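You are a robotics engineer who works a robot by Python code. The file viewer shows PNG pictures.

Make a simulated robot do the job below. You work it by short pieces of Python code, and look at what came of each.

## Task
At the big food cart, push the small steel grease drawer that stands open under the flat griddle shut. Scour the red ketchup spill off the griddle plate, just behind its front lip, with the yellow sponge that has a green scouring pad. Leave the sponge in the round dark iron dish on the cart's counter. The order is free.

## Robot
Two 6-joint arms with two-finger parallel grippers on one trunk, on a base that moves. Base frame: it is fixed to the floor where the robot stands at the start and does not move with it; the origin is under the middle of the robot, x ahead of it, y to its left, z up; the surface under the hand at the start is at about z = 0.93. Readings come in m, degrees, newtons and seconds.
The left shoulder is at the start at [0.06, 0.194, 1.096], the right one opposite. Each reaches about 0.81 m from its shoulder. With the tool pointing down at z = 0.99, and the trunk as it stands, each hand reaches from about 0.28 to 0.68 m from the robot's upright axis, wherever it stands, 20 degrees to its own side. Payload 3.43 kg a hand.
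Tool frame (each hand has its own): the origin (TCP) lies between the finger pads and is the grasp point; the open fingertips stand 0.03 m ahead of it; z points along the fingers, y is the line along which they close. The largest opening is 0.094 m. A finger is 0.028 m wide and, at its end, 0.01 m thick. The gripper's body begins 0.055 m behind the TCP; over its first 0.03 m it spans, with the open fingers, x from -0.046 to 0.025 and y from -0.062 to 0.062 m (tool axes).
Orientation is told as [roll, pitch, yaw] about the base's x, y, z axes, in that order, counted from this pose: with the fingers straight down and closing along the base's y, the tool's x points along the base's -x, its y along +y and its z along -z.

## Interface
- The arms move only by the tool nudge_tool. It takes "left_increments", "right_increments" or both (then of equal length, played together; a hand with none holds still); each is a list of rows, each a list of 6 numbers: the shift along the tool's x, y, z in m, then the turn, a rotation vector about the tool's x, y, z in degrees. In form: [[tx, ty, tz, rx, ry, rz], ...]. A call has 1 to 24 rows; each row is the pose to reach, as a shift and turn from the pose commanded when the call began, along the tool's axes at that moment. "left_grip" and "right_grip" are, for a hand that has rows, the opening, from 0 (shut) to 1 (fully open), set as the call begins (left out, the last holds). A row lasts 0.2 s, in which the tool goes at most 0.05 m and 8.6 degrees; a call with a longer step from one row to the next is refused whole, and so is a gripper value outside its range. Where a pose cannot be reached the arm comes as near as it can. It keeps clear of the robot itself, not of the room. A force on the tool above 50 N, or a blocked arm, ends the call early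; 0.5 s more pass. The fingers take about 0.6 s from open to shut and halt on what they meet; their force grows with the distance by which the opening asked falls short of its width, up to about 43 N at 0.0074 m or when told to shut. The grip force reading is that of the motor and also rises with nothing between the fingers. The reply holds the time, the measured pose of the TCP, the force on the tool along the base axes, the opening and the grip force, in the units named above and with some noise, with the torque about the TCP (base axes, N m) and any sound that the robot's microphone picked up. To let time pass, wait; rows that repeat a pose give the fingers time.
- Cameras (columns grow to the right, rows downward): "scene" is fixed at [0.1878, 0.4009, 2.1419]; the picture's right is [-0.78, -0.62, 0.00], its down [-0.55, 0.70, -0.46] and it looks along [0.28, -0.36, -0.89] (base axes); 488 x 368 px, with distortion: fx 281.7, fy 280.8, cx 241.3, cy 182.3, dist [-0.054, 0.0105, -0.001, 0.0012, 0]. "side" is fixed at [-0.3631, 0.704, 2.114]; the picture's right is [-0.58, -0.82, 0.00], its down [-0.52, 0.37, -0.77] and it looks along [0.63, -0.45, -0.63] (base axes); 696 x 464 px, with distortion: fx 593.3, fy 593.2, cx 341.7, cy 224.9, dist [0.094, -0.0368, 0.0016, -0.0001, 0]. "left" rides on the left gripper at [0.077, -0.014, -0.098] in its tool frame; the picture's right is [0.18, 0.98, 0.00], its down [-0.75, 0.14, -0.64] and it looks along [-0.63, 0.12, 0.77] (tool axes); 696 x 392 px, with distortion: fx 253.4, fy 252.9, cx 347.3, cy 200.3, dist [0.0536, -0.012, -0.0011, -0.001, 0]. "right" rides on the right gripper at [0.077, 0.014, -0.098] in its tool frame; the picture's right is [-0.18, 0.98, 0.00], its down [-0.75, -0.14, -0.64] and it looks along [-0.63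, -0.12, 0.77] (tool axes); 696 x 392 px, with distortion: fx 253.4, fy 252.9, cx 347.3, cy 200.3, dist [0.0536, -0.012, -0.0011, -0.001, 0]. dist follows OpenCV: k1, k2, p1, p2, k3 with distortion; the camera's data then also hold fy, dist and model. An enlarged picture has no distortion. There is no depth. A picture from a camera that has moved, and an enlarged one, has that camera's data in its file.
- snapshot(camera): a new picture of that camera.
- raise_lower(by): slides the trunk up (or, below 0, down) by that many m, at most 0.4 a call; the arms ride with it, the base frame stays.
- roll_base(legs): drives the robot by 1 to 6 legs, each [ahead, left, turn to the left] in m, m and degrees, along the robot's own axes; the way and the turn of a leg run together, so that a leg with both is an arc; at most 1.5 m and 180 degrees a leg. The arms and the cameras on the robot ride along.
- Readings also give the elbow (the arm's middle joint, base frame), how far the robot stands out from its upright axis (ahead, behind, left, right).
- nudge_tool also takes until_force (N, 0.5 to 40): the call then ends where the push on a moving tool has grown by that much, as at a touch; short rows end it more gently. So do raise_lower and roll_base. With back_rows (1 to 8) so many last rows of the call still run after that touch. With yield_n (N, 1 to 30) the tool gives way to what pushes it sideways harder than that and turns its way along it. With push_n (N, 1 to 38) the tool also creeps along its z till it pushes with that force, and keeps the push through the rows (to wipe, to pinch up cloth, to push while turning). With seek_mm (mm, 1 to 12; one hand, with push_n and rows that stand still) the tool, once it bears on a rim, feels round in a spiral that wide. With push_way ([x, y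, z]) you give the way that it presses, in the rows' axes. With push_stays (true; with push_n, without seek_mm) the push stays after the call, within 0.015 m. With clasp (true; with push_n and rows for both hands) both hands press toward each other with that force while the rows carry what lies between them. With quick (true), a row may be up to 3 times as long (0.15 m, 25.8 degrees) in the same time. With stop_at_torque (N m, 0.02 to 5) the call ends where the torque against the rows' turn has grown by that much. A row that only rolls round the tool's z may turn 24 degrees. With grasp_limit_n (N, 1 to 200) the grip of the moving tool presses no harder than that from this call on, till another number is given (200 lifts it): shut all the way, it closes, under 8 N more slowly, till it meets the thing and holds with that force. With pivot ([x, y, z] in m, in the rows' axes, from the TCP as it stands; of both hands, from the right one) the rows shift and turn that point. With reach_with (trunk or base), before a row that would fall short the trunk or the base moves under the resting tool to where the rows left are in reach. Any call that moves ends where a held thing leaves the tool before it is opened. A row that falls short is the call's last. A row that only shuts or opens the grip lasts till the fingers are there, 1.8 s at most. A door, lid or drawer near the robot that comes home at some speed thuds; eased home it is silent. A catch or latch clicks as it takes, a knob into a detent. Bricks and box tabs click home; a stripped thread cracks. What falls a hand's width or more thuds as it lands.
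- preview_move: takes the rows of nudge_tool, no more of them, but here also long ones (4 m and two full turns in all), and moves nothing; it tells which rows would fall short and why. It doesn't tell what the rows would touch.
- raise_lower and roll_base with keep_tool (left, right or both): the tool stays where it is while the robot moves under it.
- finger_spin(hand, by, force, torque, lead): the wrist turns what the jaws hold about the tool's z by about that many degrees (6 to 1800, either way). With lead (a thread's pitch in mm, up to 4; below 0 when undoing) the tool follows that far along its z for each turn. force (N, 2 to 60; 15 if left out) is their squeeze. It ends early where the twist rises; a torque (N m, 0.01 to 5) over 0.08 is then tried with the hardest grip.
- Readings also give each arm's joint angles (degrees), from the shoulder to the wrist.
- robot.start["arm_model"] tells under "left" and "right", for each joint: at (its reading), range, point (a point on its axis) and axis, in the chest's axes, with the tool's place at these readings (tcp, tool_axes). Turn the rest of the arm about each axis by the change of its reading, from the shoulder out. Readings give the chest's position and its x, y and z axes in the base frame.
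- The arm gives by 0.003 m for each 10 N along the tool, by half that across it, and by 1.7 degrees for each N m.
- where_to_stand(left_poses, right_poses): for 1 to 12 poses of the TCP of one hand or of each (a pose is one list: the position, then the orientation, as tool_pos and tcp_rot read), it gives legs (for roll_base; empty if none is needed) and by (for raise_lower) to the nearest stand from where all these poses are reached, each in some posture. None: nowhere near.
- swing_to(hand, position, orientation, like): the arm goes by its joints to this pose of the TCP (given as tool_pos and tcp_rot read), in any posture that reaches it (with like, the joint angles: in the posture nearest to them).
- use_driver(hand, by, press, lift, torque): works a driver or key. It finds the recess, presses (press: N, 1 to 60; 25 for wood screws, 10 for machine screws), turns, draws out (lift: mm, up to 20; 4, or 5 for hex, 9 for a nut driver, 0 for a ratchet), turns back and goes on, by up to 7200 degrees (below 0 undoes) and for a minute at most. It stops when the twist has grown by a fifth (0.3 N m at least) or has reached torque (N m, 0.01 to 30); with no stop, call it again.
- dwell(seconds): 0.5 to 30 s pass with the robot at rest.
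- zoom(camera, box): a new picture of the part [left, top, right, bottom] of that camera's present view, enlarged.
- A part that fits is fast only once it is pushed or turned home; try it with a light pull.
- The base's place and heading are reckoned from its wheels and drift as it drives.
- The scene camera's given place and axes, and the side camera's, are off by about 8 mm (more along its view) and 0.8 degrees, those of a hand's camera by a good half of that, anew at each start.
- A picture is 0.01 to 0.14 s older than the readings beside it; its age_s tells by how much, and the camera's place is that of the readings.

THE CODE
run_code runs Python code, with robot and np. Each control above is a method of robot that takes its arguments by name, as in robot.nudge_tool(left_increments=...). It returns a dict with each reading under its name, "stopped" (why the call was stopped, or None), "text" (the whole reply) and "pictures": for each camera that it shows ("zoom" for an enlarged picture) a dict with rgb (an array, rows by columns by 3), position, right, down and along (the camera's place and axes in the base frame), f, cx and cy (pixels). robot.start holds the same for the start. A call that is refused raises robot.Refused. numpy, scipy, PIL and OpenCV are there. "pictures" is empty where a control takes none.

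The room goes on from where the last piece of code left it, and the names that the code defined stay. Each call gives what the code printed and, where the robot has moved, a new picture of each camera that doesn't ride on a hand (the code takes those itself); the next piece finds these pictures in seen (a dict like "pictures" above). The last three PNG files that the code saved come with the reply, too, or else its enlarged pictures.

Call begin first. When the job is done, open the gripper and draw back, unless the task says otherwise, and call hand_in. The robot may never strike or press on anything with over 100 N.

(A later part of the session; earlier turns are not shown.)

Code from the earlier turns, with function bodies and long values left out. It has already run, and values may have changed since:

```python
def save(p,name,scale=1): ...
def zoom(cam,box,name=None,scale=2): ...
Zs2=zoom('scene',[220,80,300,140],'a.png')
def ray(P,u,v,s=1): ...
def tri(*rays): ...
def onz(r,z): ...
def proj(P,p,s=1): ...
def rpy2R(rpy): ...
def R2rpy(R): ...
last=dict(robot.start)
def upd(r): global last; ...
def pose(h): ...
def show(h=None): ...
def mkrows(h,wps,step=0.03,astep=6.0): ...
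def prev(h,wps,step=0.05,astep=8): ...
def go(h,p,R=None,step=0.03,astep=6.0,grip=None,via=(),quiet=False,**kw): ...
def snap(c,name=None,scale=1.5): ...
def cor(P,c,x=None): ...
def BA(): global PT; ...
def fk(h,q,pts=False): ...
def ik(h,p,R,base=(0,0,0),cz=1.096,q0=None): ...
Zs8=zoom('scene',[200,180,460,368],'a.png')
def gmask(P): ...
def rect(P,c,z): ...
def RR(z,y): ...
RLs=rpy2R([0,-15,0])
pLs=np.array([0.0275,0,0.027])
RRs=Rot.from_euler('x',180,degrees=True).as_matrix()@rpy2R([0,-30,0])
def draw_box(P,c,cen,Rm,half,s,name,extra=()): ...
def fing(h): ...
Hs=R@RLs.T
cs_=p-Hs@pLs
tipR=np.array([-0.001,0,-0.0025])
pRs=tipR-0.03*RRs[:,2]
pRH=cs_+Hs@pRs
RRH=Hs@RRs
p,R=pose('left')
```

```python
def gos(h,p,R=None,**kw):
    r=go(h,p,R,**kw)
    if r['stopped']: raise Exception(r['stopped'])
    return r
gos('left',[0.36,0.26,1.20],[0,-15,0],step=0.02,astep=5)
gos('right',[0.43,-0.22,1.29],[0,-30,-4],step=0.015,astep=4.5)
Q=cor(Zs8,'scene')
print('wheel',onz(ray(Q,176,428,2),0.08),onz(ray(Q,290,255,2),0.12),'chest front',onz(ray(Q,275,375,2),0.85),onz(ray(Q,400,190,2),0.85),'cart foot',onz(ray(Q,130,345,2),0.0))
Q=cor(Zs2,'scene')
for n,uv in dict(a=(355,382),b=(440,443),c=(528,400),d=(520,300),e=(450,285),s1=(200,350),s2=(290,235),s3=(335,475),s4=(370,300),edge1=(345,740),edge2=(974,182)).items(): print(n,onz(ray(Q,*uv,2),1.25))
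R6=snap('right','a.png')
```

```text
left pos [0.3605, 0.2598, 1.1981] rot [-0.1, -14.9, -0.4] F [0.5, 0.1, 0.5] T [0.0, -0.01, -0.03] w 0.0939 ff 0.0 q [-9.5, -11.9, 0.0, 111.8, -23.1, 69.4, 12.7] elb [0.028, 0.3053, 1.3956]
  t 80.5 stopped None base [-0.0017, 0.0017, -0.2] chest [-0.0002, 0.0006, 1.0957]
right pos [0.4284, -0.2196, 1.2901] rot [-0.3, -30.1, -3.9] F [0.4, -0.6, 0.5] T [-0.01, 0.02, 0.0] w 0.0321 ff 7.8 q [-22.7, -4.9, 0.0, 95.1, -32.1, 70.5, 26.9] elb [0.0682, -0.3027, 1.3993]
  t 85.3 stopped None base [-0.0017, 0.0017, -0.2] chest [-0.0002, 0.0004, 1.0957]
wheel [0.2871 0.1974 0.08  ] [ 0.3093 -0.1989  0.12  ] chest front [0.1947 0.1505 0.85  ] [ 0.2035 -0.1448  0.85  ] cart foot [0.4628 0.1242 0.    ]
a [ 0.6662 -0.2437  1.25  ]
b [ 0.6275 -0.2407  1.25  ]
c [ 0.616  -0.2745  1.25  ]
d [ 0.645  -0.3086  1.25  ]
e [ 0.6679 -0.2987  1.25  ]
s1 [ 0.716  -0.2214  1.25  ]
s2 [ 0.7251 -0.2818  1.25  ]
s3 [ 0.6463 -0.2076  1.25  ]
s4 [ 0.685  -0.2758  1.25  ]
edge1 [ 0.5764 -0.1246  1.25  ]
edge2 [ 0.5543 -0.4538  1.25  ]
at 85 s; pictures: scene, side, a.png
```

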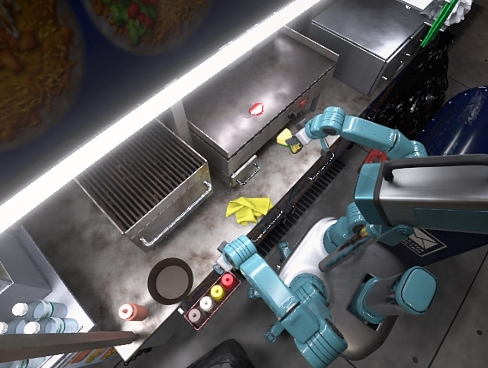

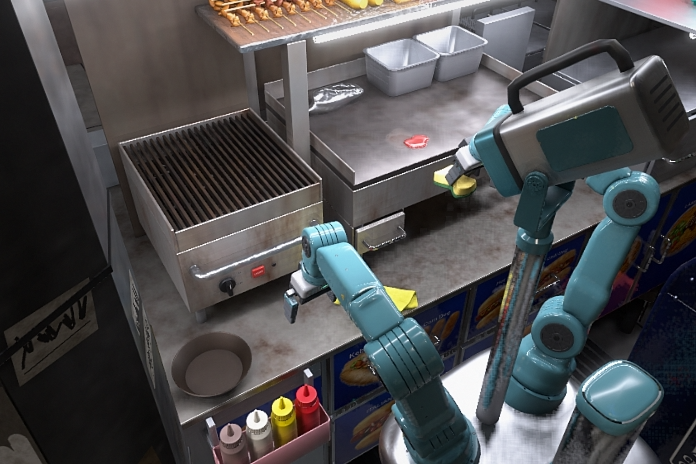

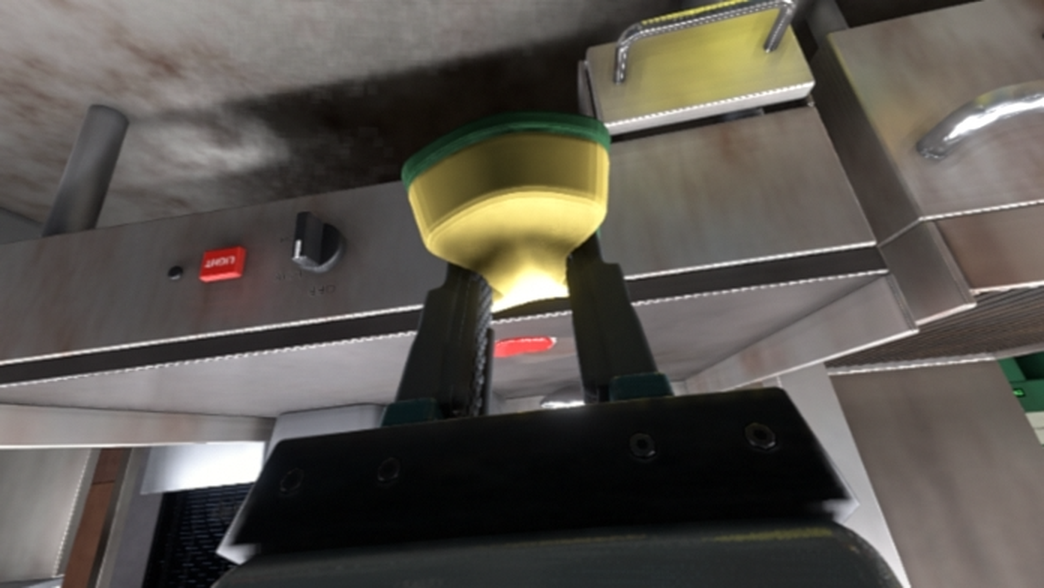

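```python
r=upd(robot.raise_lower(by=0.06)); show()
r=upd(robot.roll_base(legs=[[0.05,0,0]])); show()
RW=rpy2R([0,-30,-4])
r=prev('right',[([0.63,-0.17,1.34],RW),([0.63,-0.17,1.285],RW),([0.70,-0.18,1.285],RW),([0.69,-0.36,1.285],RW),([0.60,-0.36,1.285],RW)])
gos('right',[0.63,-0.185,1.325],RW,via=[([0.58,-0.19,1.345],RW)],step=0.02)
R6=snap('right','a.png'); Zd12=zoom('side',[345,85,495,185],'c.png',1.5)
```

```text
left pos [0.3604, 0.2595, 1.2597] rot [-0.1, -14.8, -0.4] F [-0.2, -0.3, -0.3] T [0.0, -0.02, -0.02] w 0.0939 ff 0.1 q [-9.6, -12.0, 0.0, 111.5, -23.0, 69.8, 12.7] elb [0.0255, 0.3095, 1.4531]
right pos [0.4294, -0.219, 1.3497] rot [-0.2, -30.0, -4.0] F [-0.7, 0.3, -0.1] T [0.01, 0.01, -0.01] w 0.0321 ff 8.0 q [-22.8, -4.9, 0.0, 94.7, -31.8, 70.8, 26.9] elb [0.0662, -0.3017, 1.4586]
  t 86.6 stopped None base [-0.0017, 0.0017, -0.2] chest [-0.0009, 0.0007, 1.1534]
left pos [0.4081, 0.2585, 1.2601] rot [-0.1, -14.9, -0.3] F [-0.8, -0.6, -0.3] T [-0.01, -0.01, -0.03] w 0.0939 ff 0.0 q [-9.6, -12.0, 0.0, 111.5, -23.0, 69.9, 12.7] elb [0.0783, 0.3041, 1.4512]
right pos [0.477, -0.2194, 1.3512] rot [0.0, -30.1, -4.0] F [-0.5, -0.6, -0.1] T [0.02, 0.02, -0.02] w 0.0321 ff 7.7 q [-22.8, -4.8, 0.0, 94.6, -31.8, 70.8, 26.9] elb [0.1185, -0.2996, 1.4575]
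  t 88.5 stopped None base [0.05, -0.0006, 0.0] chest [0.0494, -0.0018, 1.1552]
every row is in reach
right pos [0.6336, -0.1835, 1.3237] rot [-0.1, -29.9, -4.0] F [0.3, 0.3, 0.4] T [-0.03, 0.01, 0.0] w 0.0321 ff 8.0 q [-17.7, 24.2, 0.0, 64.2, -29.9, 69.4, 21.5] elb [0.2651, -0.2392, 1.4336]
  t 91.8 stopped None base [0.0498, -0.0006, 0.0] chest [0.0482, -0.0004, 1.1554]
at 92 s; pictures: scene, side, a.png, c.png
```

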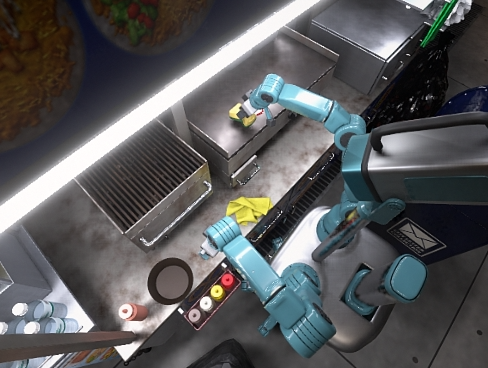

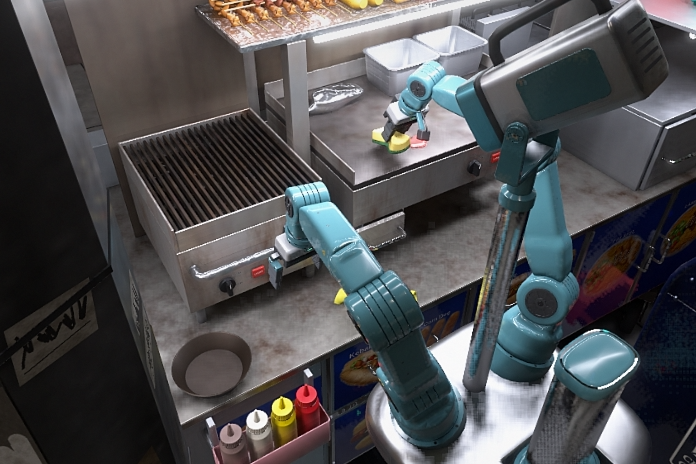

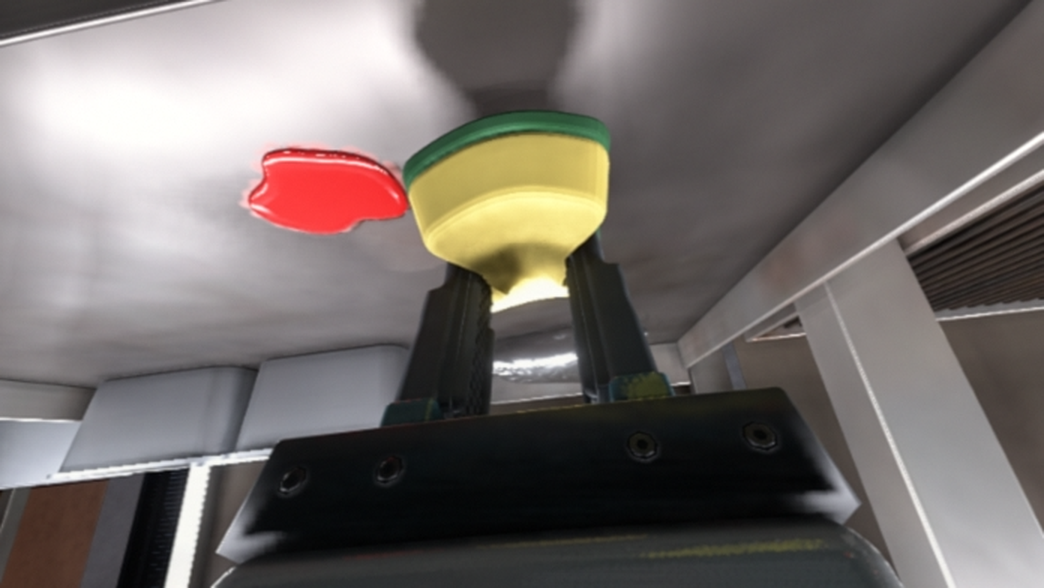

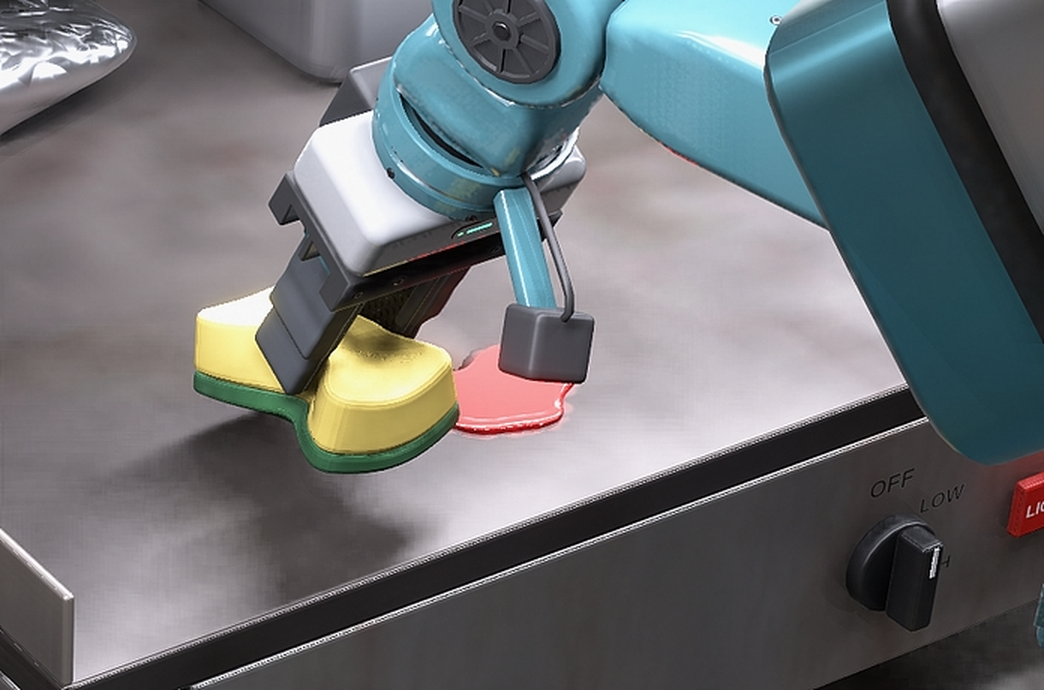

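```python
def fmean(h='right',t=0.6):
    r=upd(robot.dwell(seconds=t)); return np.array(r[h+'_contact_force'])
F0=fmean(); print(F0,last['right_tool_pos'])
gos('right',[0.63,-0.185,1.306],RW,step=0.004,until_force=5,quiet=True); print(fmean(),last['right_tool_pos'])
for i in range(9):
    p,R=pose('right')
    d=R.T@np.array([0,0,-0.002])
    r=upd(robot.nudge_tool(right_increments=[list(map(float,d))+[0,0,0]]))
    F=fmean(); print(F,last['right_tool_pos'],last['right_ft_torque'],last['right_finger_force'],r['stopped'])
    if F[2]-F0[2]>5: break
R6=snap('right','a.png'); Zd12=zoom('side',[360,105,465,175],'c.png',1.5)
```

```text
[ 0.8  0.5 -0.1] [0.6353, -0.1833, 1.3233]
[0.  0.6 0.1] [0.6276, -0.1857, 1.3068]
[ 0.2  0.  -0.1] [0.6271, -0.1857, 1.3047] [0.0, 0.0, 0.03] 7.4 None
[-0.3 -0.6  0.9] [0.6276, -0.1859, 1.3032] [0.0, -0.02, 0.01] 8.1 None
[-0.7  0.3  2.1] [0.6266, -0.1864, 1.301] [0.03, -0.05, 0.0] 8.0 None
[-1.1  1.3  3.7] [0.627, -0.1861, 1.3002] [0.01, -0.08, 0.01] 8.3 None
[-0.7 -0.9  4.3] [0.6266, -0.1857, 1.2992] [0.03, -0.05, 0.0] 8.9 None
[-0.1 -0.4  5. ] [0.6267, -0.1858, 1.2972] [0.0, -0.05, -0.01] 9.2 None
at 103 s; pictures: scene, side, a.png, c.png
```

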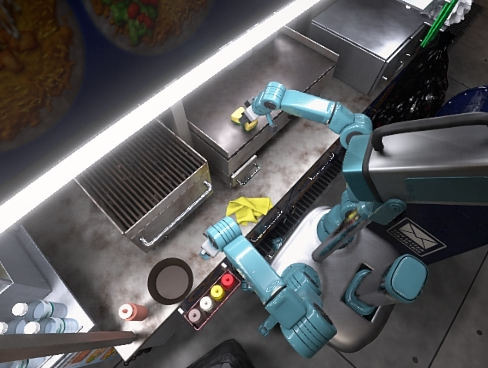

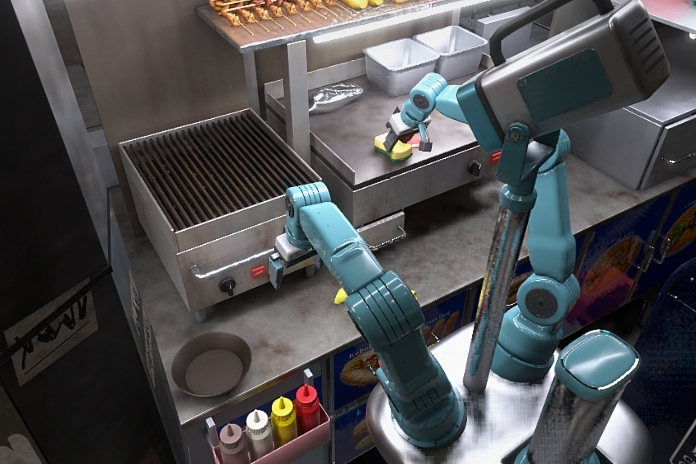

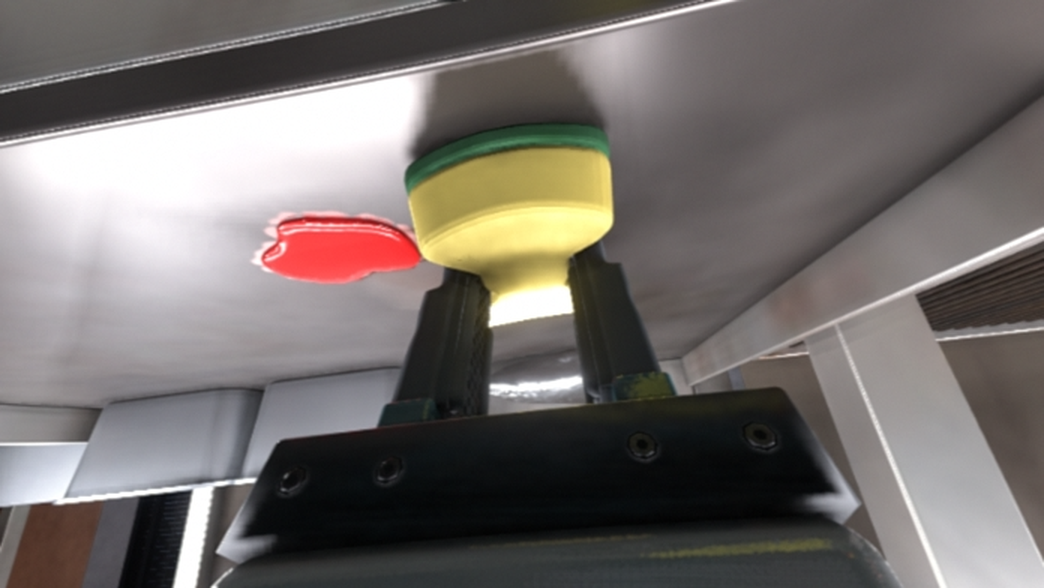

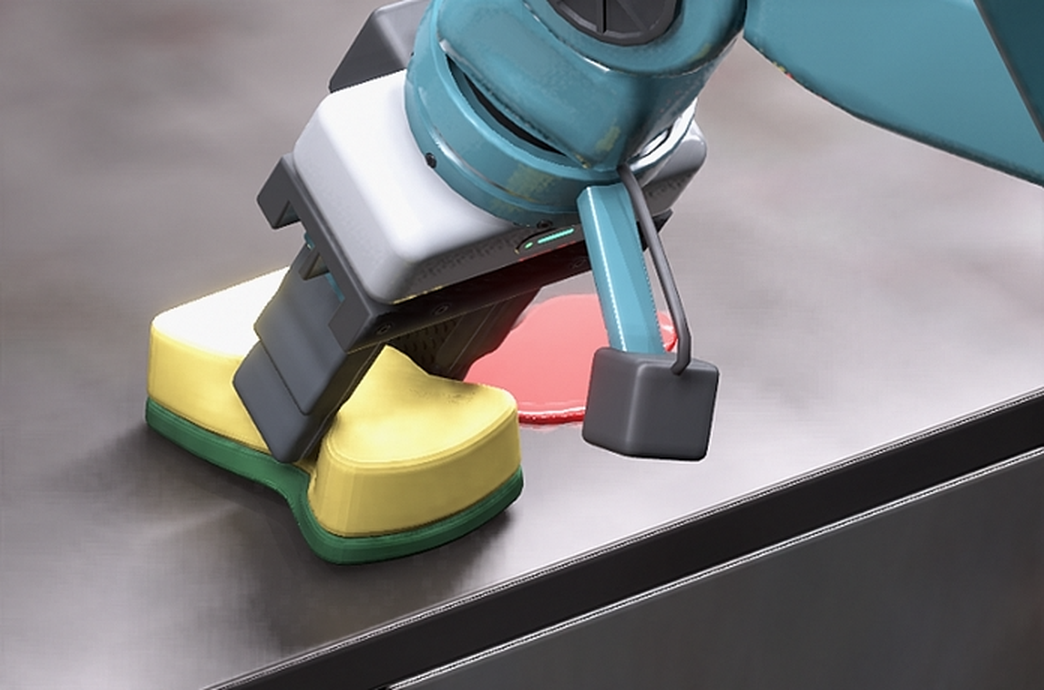

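```python
cmdR=None
def rel(h,dps,step=0.015,**kw):
    # dps: list of base-frame offsets from the commanded pose at the call's start
    p,R=pose(h); rows=[];pp=np.zeros(3)
    for d in dps:
        d=np.array(d,float); n=max(1,int(np.ceil(np.linalg.norm(d-pp)/step)))
        for i in range(1,n+1): rows.append([float(x) for x in R.T@(pp+(d-pp)*i/n)]+[0,0,0])
        pp=d
    r=upd(robot.nudge_tool(**{h+'_increments':rows},**kw)); show(h)
    if r['stopped']: raise Exception(r['stopped'])
    return r
rel('right',[(0,0,-0.002),(-0.002,-0.05,-0.002)],step=0.012)
rel('right',[(-0.002,-0.05,0)],step=0.012)
Za=zoom('side',[370,100,475,170],'b.png',1.5)
rel('right',[(-0.002,-0.06,0)],step=0.012)
R6=snap('right','a.png'); Zd12=zoom('side',[370,100,475,170],'c.png',1.5)
```

```text
right pos [0.6238, -0.2339, 1.2966] rot [0.3, -30.5, -4.0] F [0.2, 3.5, 6.4] T [0.09, -0.08, 0.03] w 0.0338 ff 9.2 q [-10.4, 18.6, 0.0, 74.7, -27.9, 61.1, 17.0] elb [0.2437, -0.2683, 1.4375]
  t 104.4 stopped None base [0.0498, -0.0006, 0.0] chest [0.0502, 0.0011, 1.1544]
right pos [0.6235, -0.2835, 1.2957] rot [0.3, -30.5, -4.0] F [-0.4, 2.0, 5.7] T [0.1, -0.07, 0.02] w 0.0336 ff 9.0 q [-4.1, 17.4, 0.0, 72.8, -24.3, 61.1, 9.0] elb [0.2387, -0.286, 1.4332]
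  t 106.0 stopped None base [0.0498, -0.0006, 0.0] chest [0.0504, 0.0009, 1.1544]
right pos [0.621, -0.3443, 1.2958] rot [0.3, -30.5, -4.0] F [-1.1, 2.9, 7.5] T [0.11, -0.05, 0.05] w 0.0337 ff 9.2 q [3.8, 17.7, 0.0, 68.2, -19.1, 62.2, -1.2] elb [0.2393, -0.3046, 1.4267]
  t 108.0 stopped None base [0.0498, -0.0006, 0.0] chest [0.0502, 0.0008, 1.1544]
at 109 s; pictures: scene, side, b.png, a.png, c.png
```

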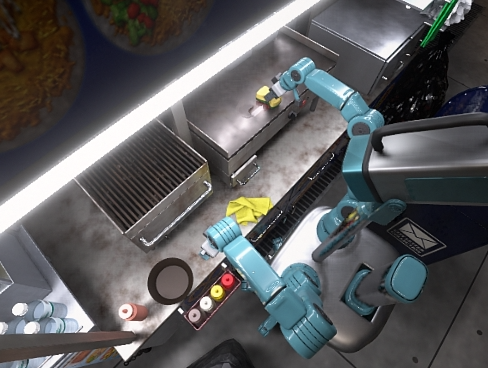

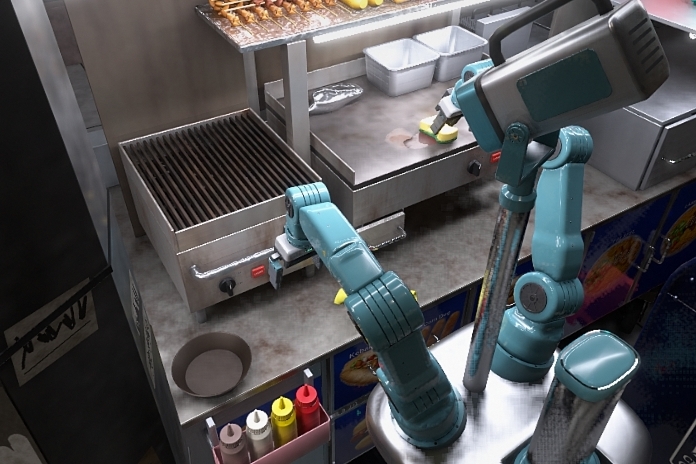

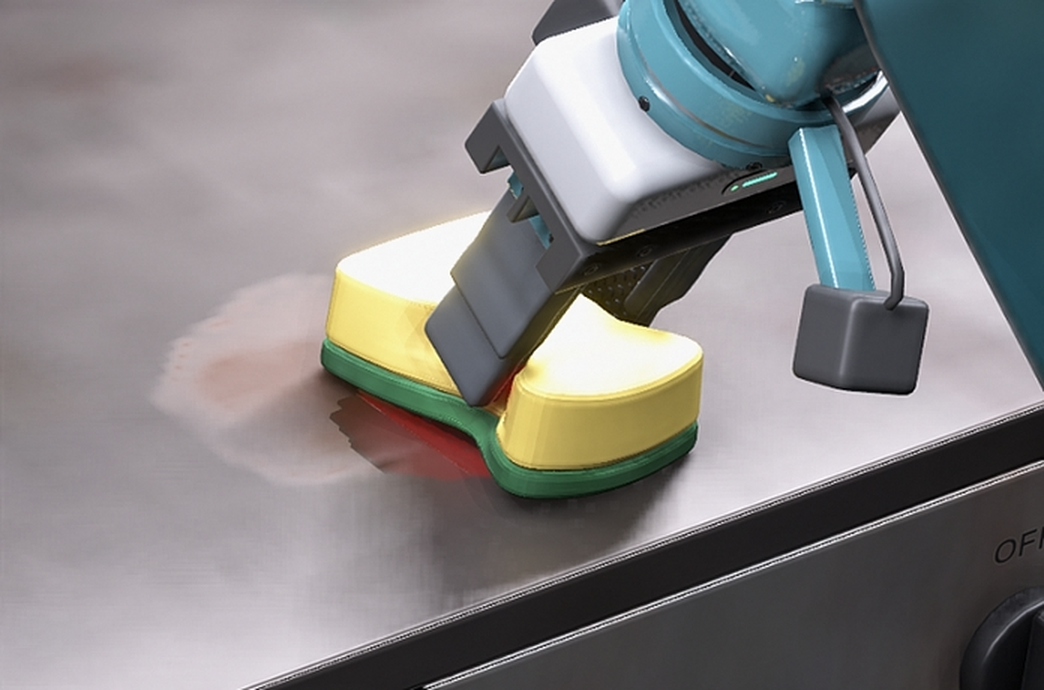

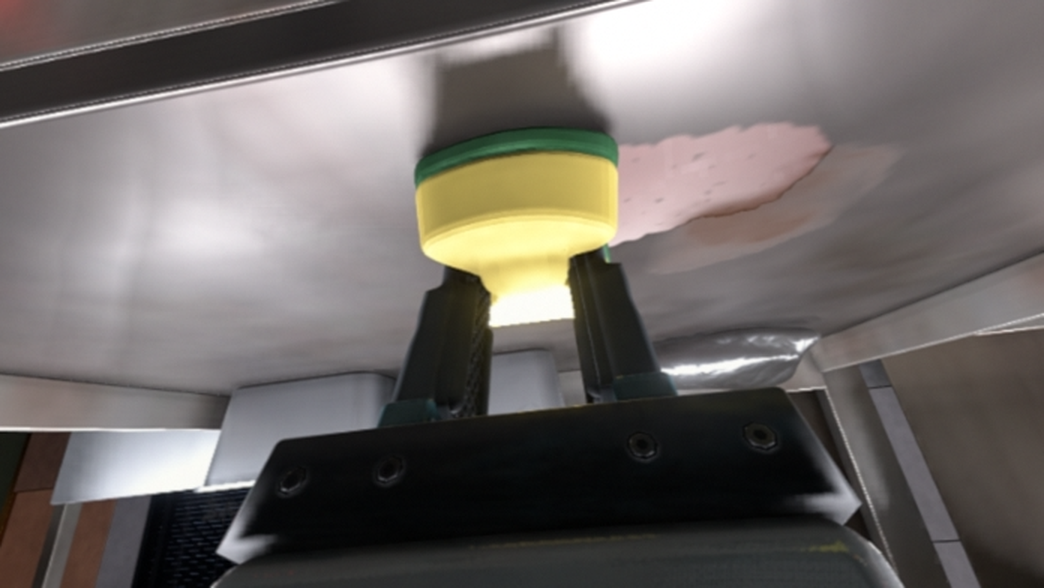

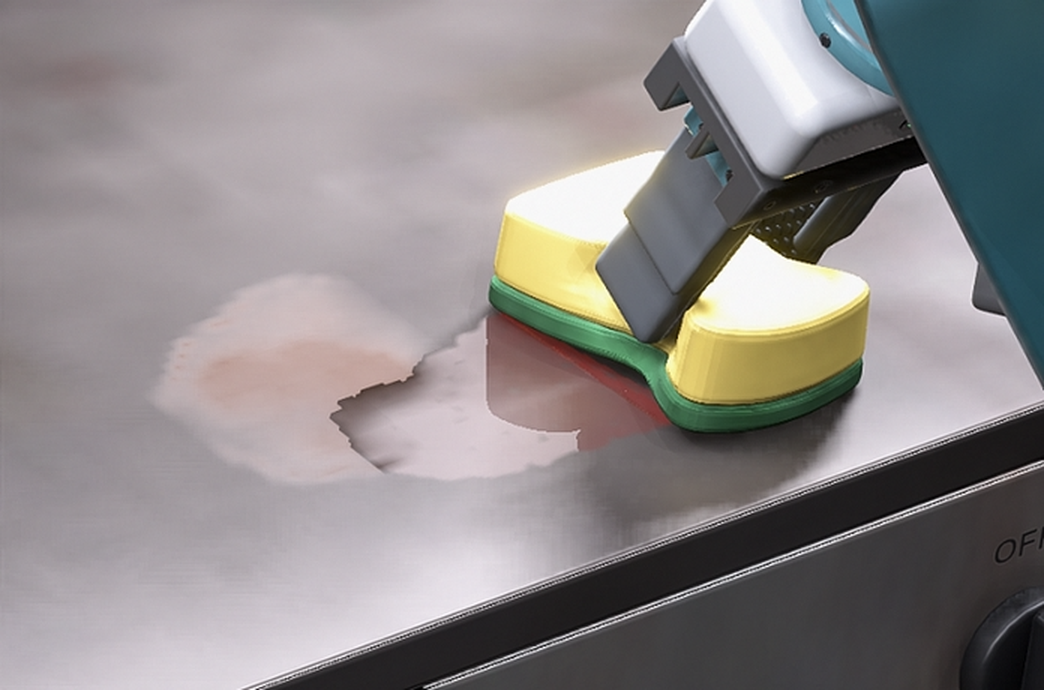

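```python
def look(tag=''):
    global Za,Zb,Rr
    Rr=snap('right','a.png'); Za=zoom('side',[365,95,485,175],'b.png',1.5); Zb=zoom('scene',[215,70,305,138],'c.png')
for i in range(2):
    rel('right',[(0.008,0.15,0),(0,0,0)],step=0.016)
rel('right',[(0.010,0.16,0)],step=0.016)
rel('right',[(0,0,0.05),(-0.10,-0.02,0.08)],step=0.016)
look()
```

```text
right pos [0.6207, -0.3437, 1.295] rot [0.3, -30.5, -4.0] F [0.1, 2.3, 5.4] T [0.15, -0.09, 0.06] w 0.0337 ff 9.3 q [3.8, 17.7, 0.0, 68.3, -19.1, 62.1, -1.1] elb [0.2425, -0.3047, 1.4251]
  t 113.0 stopped None base [0.0498, -0.0006, 0.0] chest [0.0502, 0.001, 1.1544]
right pos [0.621, -0.345, 1.2941] rot [0.4, -30.3, -4.1] F [-0.4, 2.5, 5.8] T [0.12, -0.07, 0.05] w 0.0337 ff 8.9 q [3.9, 17.6, 0.0, 68.4, -19.1, 62.1, -1.2] elb [0.2425, -0.3049, 1.4292]
  t 117.5 stopped None base [0.0498, -0.0006, 0.0] chest [0.0502, 0.0007, 1.1544]
right pos [0.6304, -0.1868, 1.2955] rot [-0.4, -30.4, -4.1] F [-0.6, -2.6, 6.6] T [-0.09, -0.08, -0.05] w 0.0337 ff 9.1 q [-16.4, 22.0, 0.0, 73.1, -31.4, 62.8, 24.2] elb [0.2539, -0.2516, 1.4335]
  t 120.2 stopped None base [0.0498, -0.0006, 0.0] chest [0.0497, -0.0002, 1.1561]
right pos [0.5321, -0.2066, 1.3717] rot [-0.1, -30.2, -4.0] F [-0.1, 0.1, 0.2] T [-0.01, 0.02, -0.01] w 0.0332 ff 6.9 q [-22.2, 5.8, 0.0, 79.3, -31.0, 74.3, 23.9] elb [0.173, -0.2752, 1.4585]
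  t 122.9 stopped None base [0.0498, -0.0006, 0.0] chest [0.0504, 0.0001, 1.1545]
at 123 s; pictures: scene, side, a.png, b.png, c.png
```

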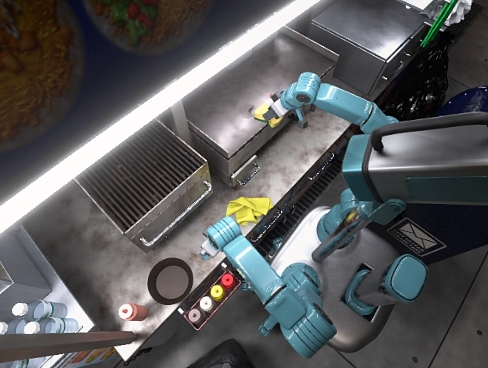

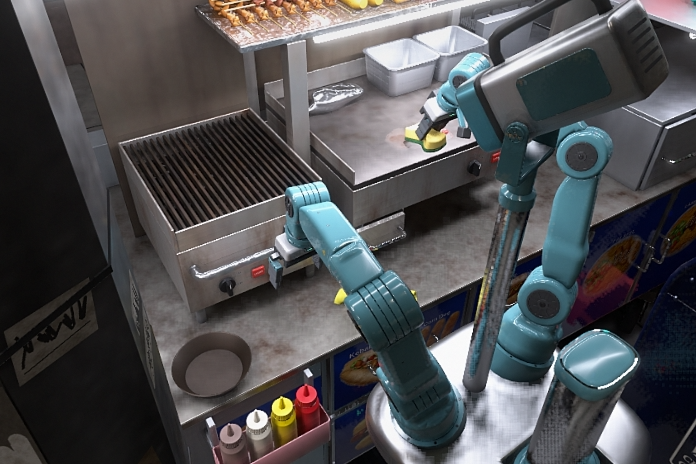

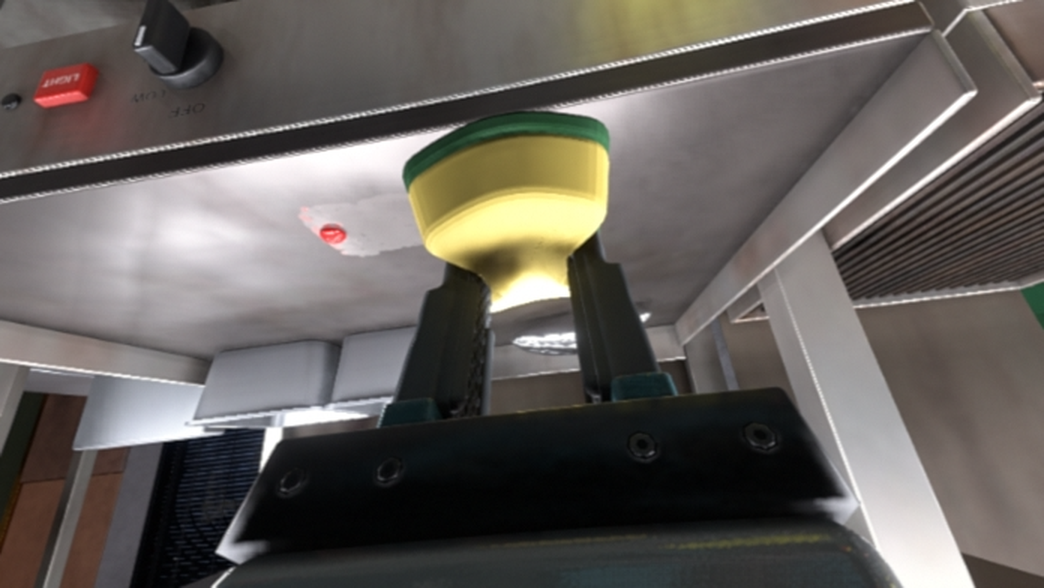

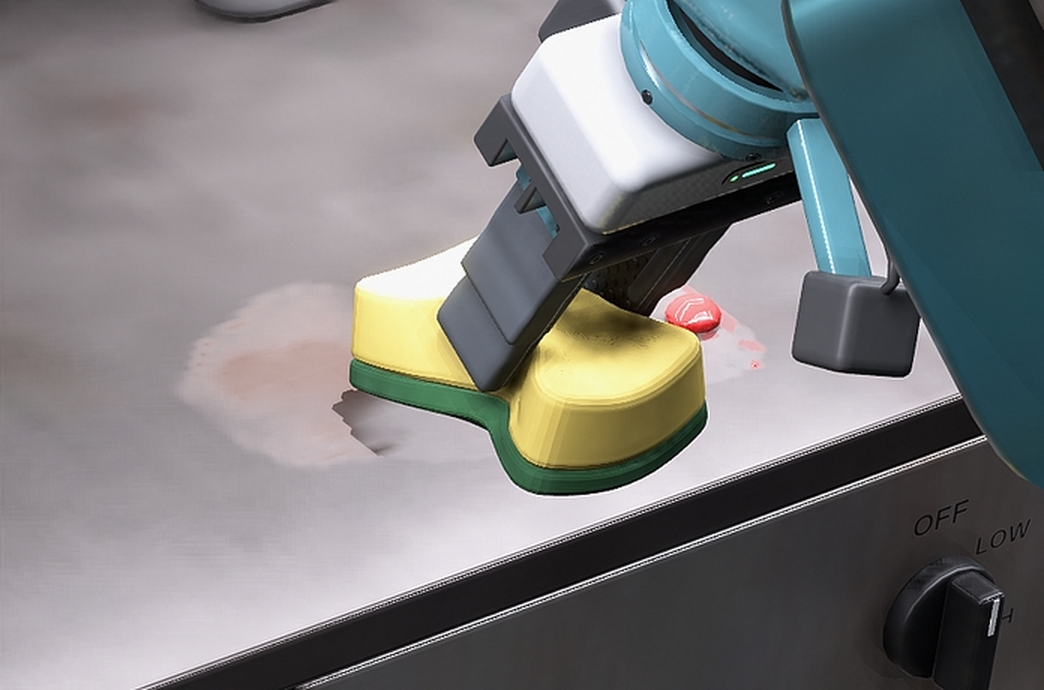

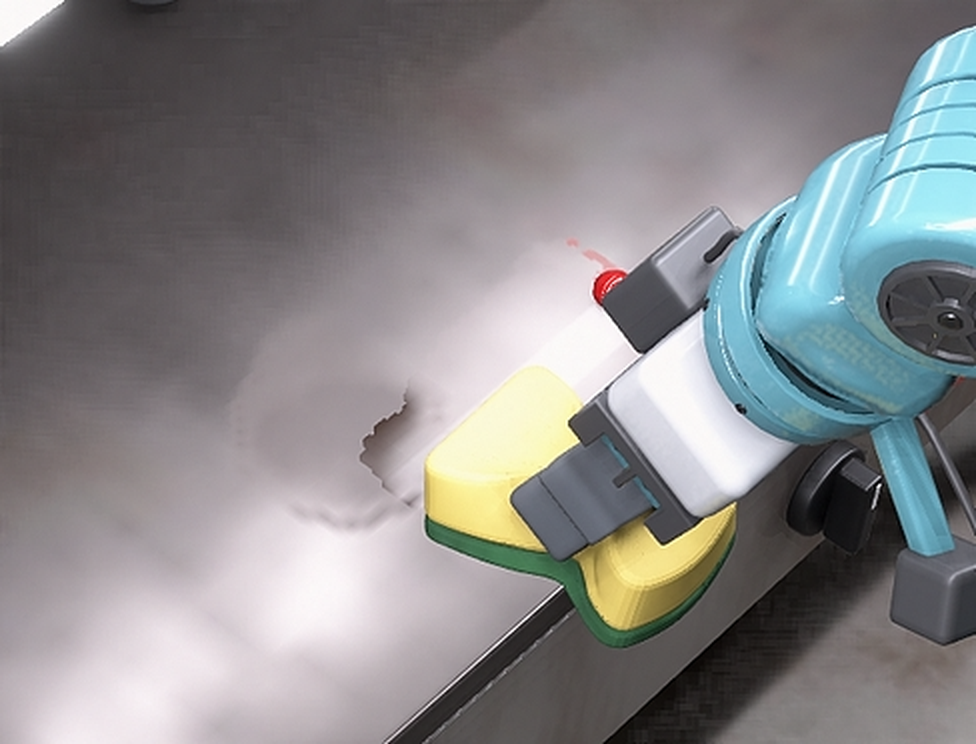

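```python
for P,c,s,uvs in((Rr,'right',1.5,[(333,234),(302,210),(350,254)]),(Za,'side',1.5,[(693,314),(755,365)]),(Zb,'scene',2,[(610,288),(572,242)])):
    print(c,[onz(ray(cor(P,c),*uv,s),1.251) for uv in uvs])
```

```text
right [array([ 0.6373, -0.3669,  1.251 ]), array([ 0.6041, -0.3652,  1.251 ]), array([ 0.6694, -0.3752,  1.251 ])]
side [array([ 0.6412, -0.3676,  1.251 ]), array([ 0.6068, -0.3624,  1.251 ])]
scene [array([ 0.6429, -0.3672,  1.251 ]), array([ 0.6692, -0.3776,  1.251 ])]
at 123 s; pictures: none, as the robot has not moved
```

```python
gos('right',[0.621,-0.368,1.315],RW,via=[([0.60,-0.36,1.35],RW)],step=0.02)
def press_to(x,y,z=1.2945):
    p,R=pose('right'); fmean(t=0.5); p,R=pose('right')
    gos('right',[x,y,z],RW,step=0.003,until_force=12,quiet=True)
    print('pressed',fmean(t=0.8),last['right_tool_pos'])
press_to(0.621,-0.368)
def circles(rx,ry,n,k=8):
    d=[(rx*np.sin(2*np.pi*i/k),ry*(np.cos(2*np.pi*i/k)),0) for i in range(n*k-1)]+[(0,0,0)]
    return rel('right',d,step=0.05)
circles(0.007,0.010,3); circles(0.010,0.018,3)
rel('right',[(0.002,0.03,0),(-0.002,-0.035,0),(0.002,0.03,0),(-0.002,-0.035,0),(0,0,0)],step=0.014)
rel('right',[(-0.003,-0.045,0),(0.010,0.17,0)],step=0.012)
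rel('right',[(0,0,0.04),(-0.14,-0.1,0.09)],step=0.016)
look()
```

```text
right pos [0.6206, -0.3678, 1.3162] rot [0.1, -30.1, -3.9] F [0.2, -0.1, -0.1] T [0.0, -0.02, 0.03] w 0.0332 ff 7.7 q [5.7, 19.8, 0.0, 59.7, -17.4, 68.1, -5.3] elb [0.2493, -0.304, 1.4213]
  t 126.0 stopped None base [0.0498, -0.0006, 0.0] chest [0.0493, 0.0005, 1.1558]
pressed [-0.5  0.3  4. ] [0.6203, -0.3675, 1.2986]
right pos [0.6182, -0.3706, 1.2984] rot [0.0, -29.7, -4.0] F [-2.3, -0.7, 4.7] T [-0.03, -0.02, 0.01] w 0.0334 ff 8.2 q [6.7, 18.6, 0.0, 64.7, -17.5, 64.5, -5.0] elb [0.2437, -0.3092, 1.4219]
  t 135.1 stopped None base [0.0498, -0.0006, 0.0] chest [0.0499, -0.0007, 1.1548]
right pos [0.6182, -0.3706, 1.2984] rot [0.1, -29.7, -4.0] F [-0.6, -0.7, 3.9] T [-0.04, -0.04, -0.02] w 0.0334 ff 9.2 q [6.7, 18.6, 0.0, 64.6, -17.5, 64.5, -5.0] elb [0.2437, -0.3092, 1.4219]
  t 140.4 stopped None base [0.0498, -0.0006, 0.0] chest [0.0499, -0.0007, 1.1548]
right pos [0.6206, -0.369, 1.2982] rot [-0.2, -29.8, -4.0] F [-0.6, -1.3, 3.5] T [-0.06, -0.05, -0.03] w 0.0334 ff 8.1 q [6.6, 18.9, 0.0, 64.2, -17.7, 64.6, -4.9] elb [0.2449, -0.3084, 1.4222]
  t 144.9 stopped None base [0.0498, -0.0006, 0.0] chest [0.0488, 0.0002, 1.1547]
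right pos [0.6289, -0.1997, 1.2982] rot [-0.2, -29.6, -4.1] F [-0.9, -1.3, 4.7] T [-0.08, -0.07, -0.05] w 0.0334 ff 8.4 q [-15.0, 21.6, 0.0, 71.9, -30.0, 63.9, 21.7] elb [0.255, -0.2551, 1.435]
  t 149.7 stopped None base [0.0498, -0.0006, 0.0] chest [0.049, 0.0001, 1.1547]
right pos [0.4902, -0.3002, 1.386] rot [0.0, -29.5, -3.8] F [0.2, 0.2, -0.4] T [0.04, -0.01, -0.02] w 0.0335 ff 7.0 q [-9.7, -3.2, 0.0, 80.1, -24.7, 76.4, 8.4] elb [0.1267, -0.3008, 1.4572]
  t 153.2 stopped None base [0.0498, -0.0006, 0.0] chest [0.049, 0.0001, 1.1547]
at 153 s; pictures: scene, side, a.png, b.png, c.png
```

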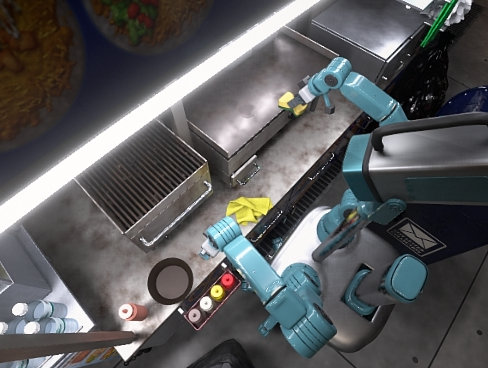

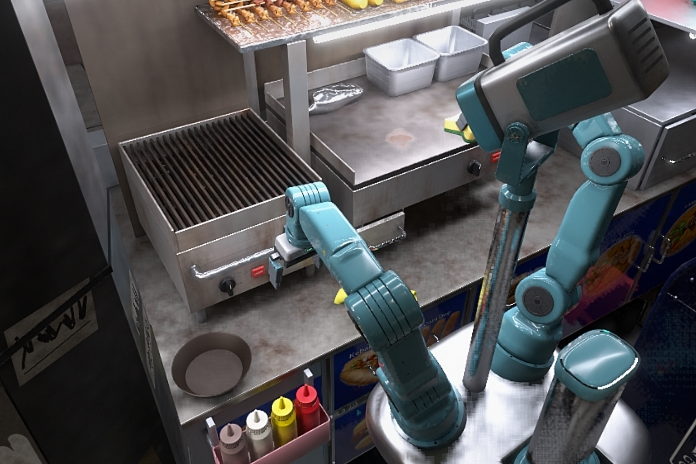

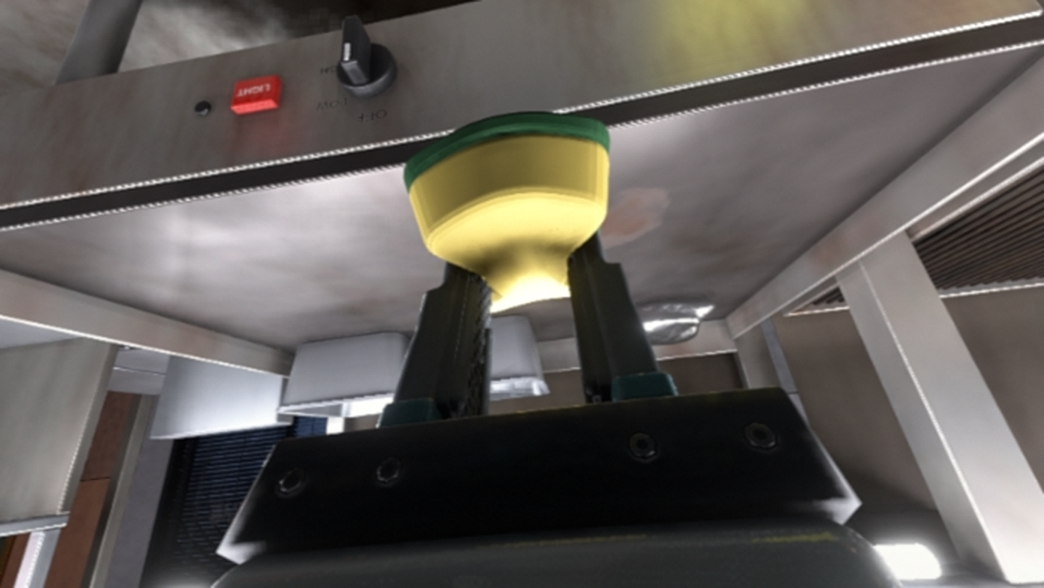

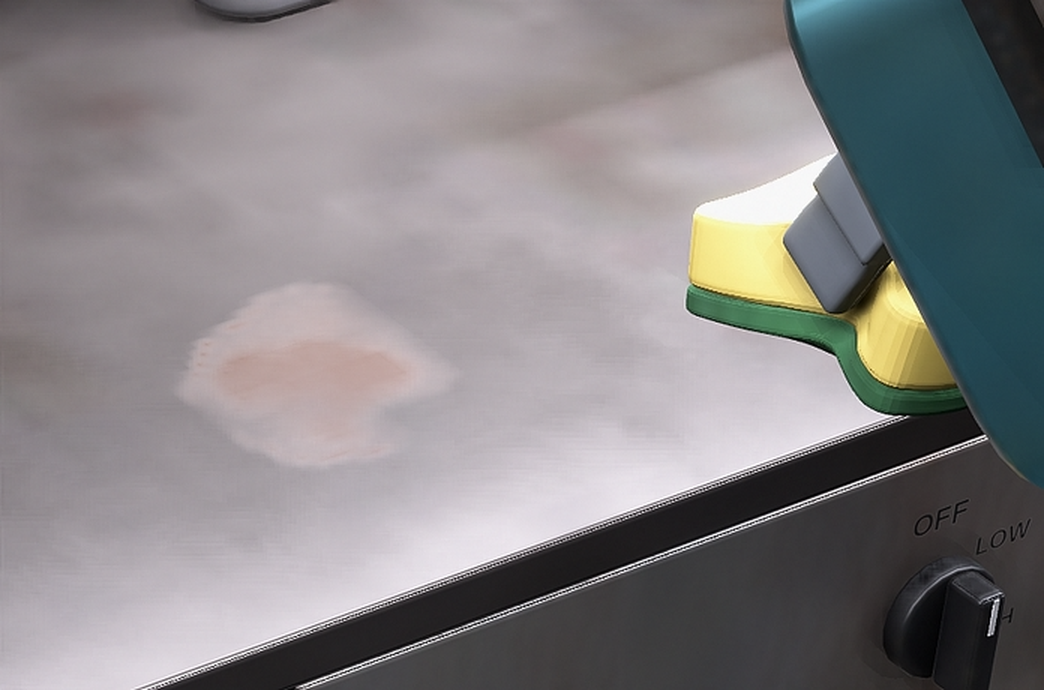

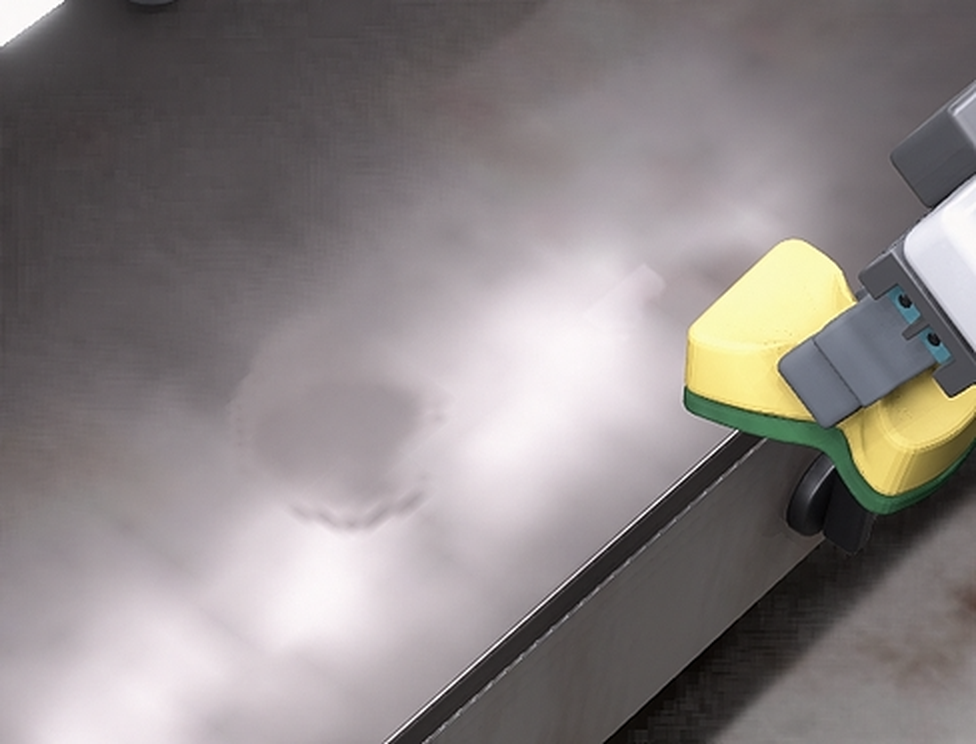

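```python
Zbefore=Za
gos('right',[0.675,-0.245,1.315],RW,via=[([0.62,-0.26,1.35],RW)],step=0.02)
def press_force(N=7.0,zmin=1.2895):
    for i in range(14):
        F=fmean(t=0.5); p,R=pose('right')
        if F[2]>N-0.5 or p[2]<zmin: break
        dz=0.005 if p[2]>1.305 else min(0.003,max(0.0012,(N-F[2])*0.001))
        upd(robot.nudge_tool(right_increments=[list(map(float,R.T@np.array([0,0,-dz])))+[0,0,0]]))
    print('pressed',F,last['right_tool_pos'],last['right_width'],last['right_finger_force'])
press_force(8)
for i in range(2):
    rel('right',[(0.003,0.045,0),(-0.003,-0.045,0),(0.003,0.045,0),(-0.003,-0.045,0),(0,0,0)],step=0.0185)
Zp=zoom('side',[365,95,485,175],'d.png',1.5)
rel('right',[(0,0,0.04),(-0.18,-0.06,0.09)],step=0.016)
look()
```

```text
right pos [0.6758, -0.2457, 1.3164] rot [0.1, -30.0, -4.0] F [-0.5, 0.1, -0.1] T [0.02, -0.04, -0.03] w 0.0335 ff 7.6 q [-9.1, 31.8, 0.0, 48.9, -25.2, 72.3, 9.7] elb [0.3044, -0.251, 1.4005]
  t 156.2 stopped None base [0.0498, -0.0006, 0.0] chest [0.0483, -0.0001, 1.1547]
pressed [-1.  -0.1  7.7] [0.6755, -0.2447, 1.2952] 0.0338 9.7
right pos [0.6751, -0.2466, 1.2935] rot [-0.2, -30.4, -4.0] F [-0.3, -2.6, 6.6] T [-0.12, -0.06, -0.04] w 0.0337 ff 9.4 q [-8.2, 29.6, 0.0, 57.0, -26.0, 66.2, 11.6] elb [0.2942, -0.2592, 1.4085]
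  t 168.5 stopped None base [0.0498, -0.0006, -0.1] chest [0.0486, 0.0001, 1.1547]
right pos [0.6749, -0.2464, 1.2936] rot [-0.2, -30.4, -4.0] F [0.2, -2.1, 6.2] T [-0.13, -0.1, -0.03] w 0.0337 ff 9.6 q [-8.3, 29.6, 0.0, 57.0, -26.1, 66.2, 11.7] elb [0.2942, -0.2592, 1.4085]
  t 173.2 stopped None base [0.0498, -0.0006, 0.0] chest [0.0485, -0.0003, 1.1547]
right pos [0.4969, -0.3041, 1.3803] rot [0.1, -30.1, -4.0] F [-0.3, -1.1, 0.1] T [0.03, -0.01, 0.0] w 0.0334 ff 7.5 q [-8.3, -2.9, 0.0, 80.6, -24.4, 74.6, 7.6] elb [0.1287, -0.2999, 1.4557]
  t 176.8 stopped None base [0.0498, -0.0006, 0.0] chest [0.0492, 0.0001, 1.1547]
at 177 s; pictures: scene, side, a.png, b.png, c.png
```

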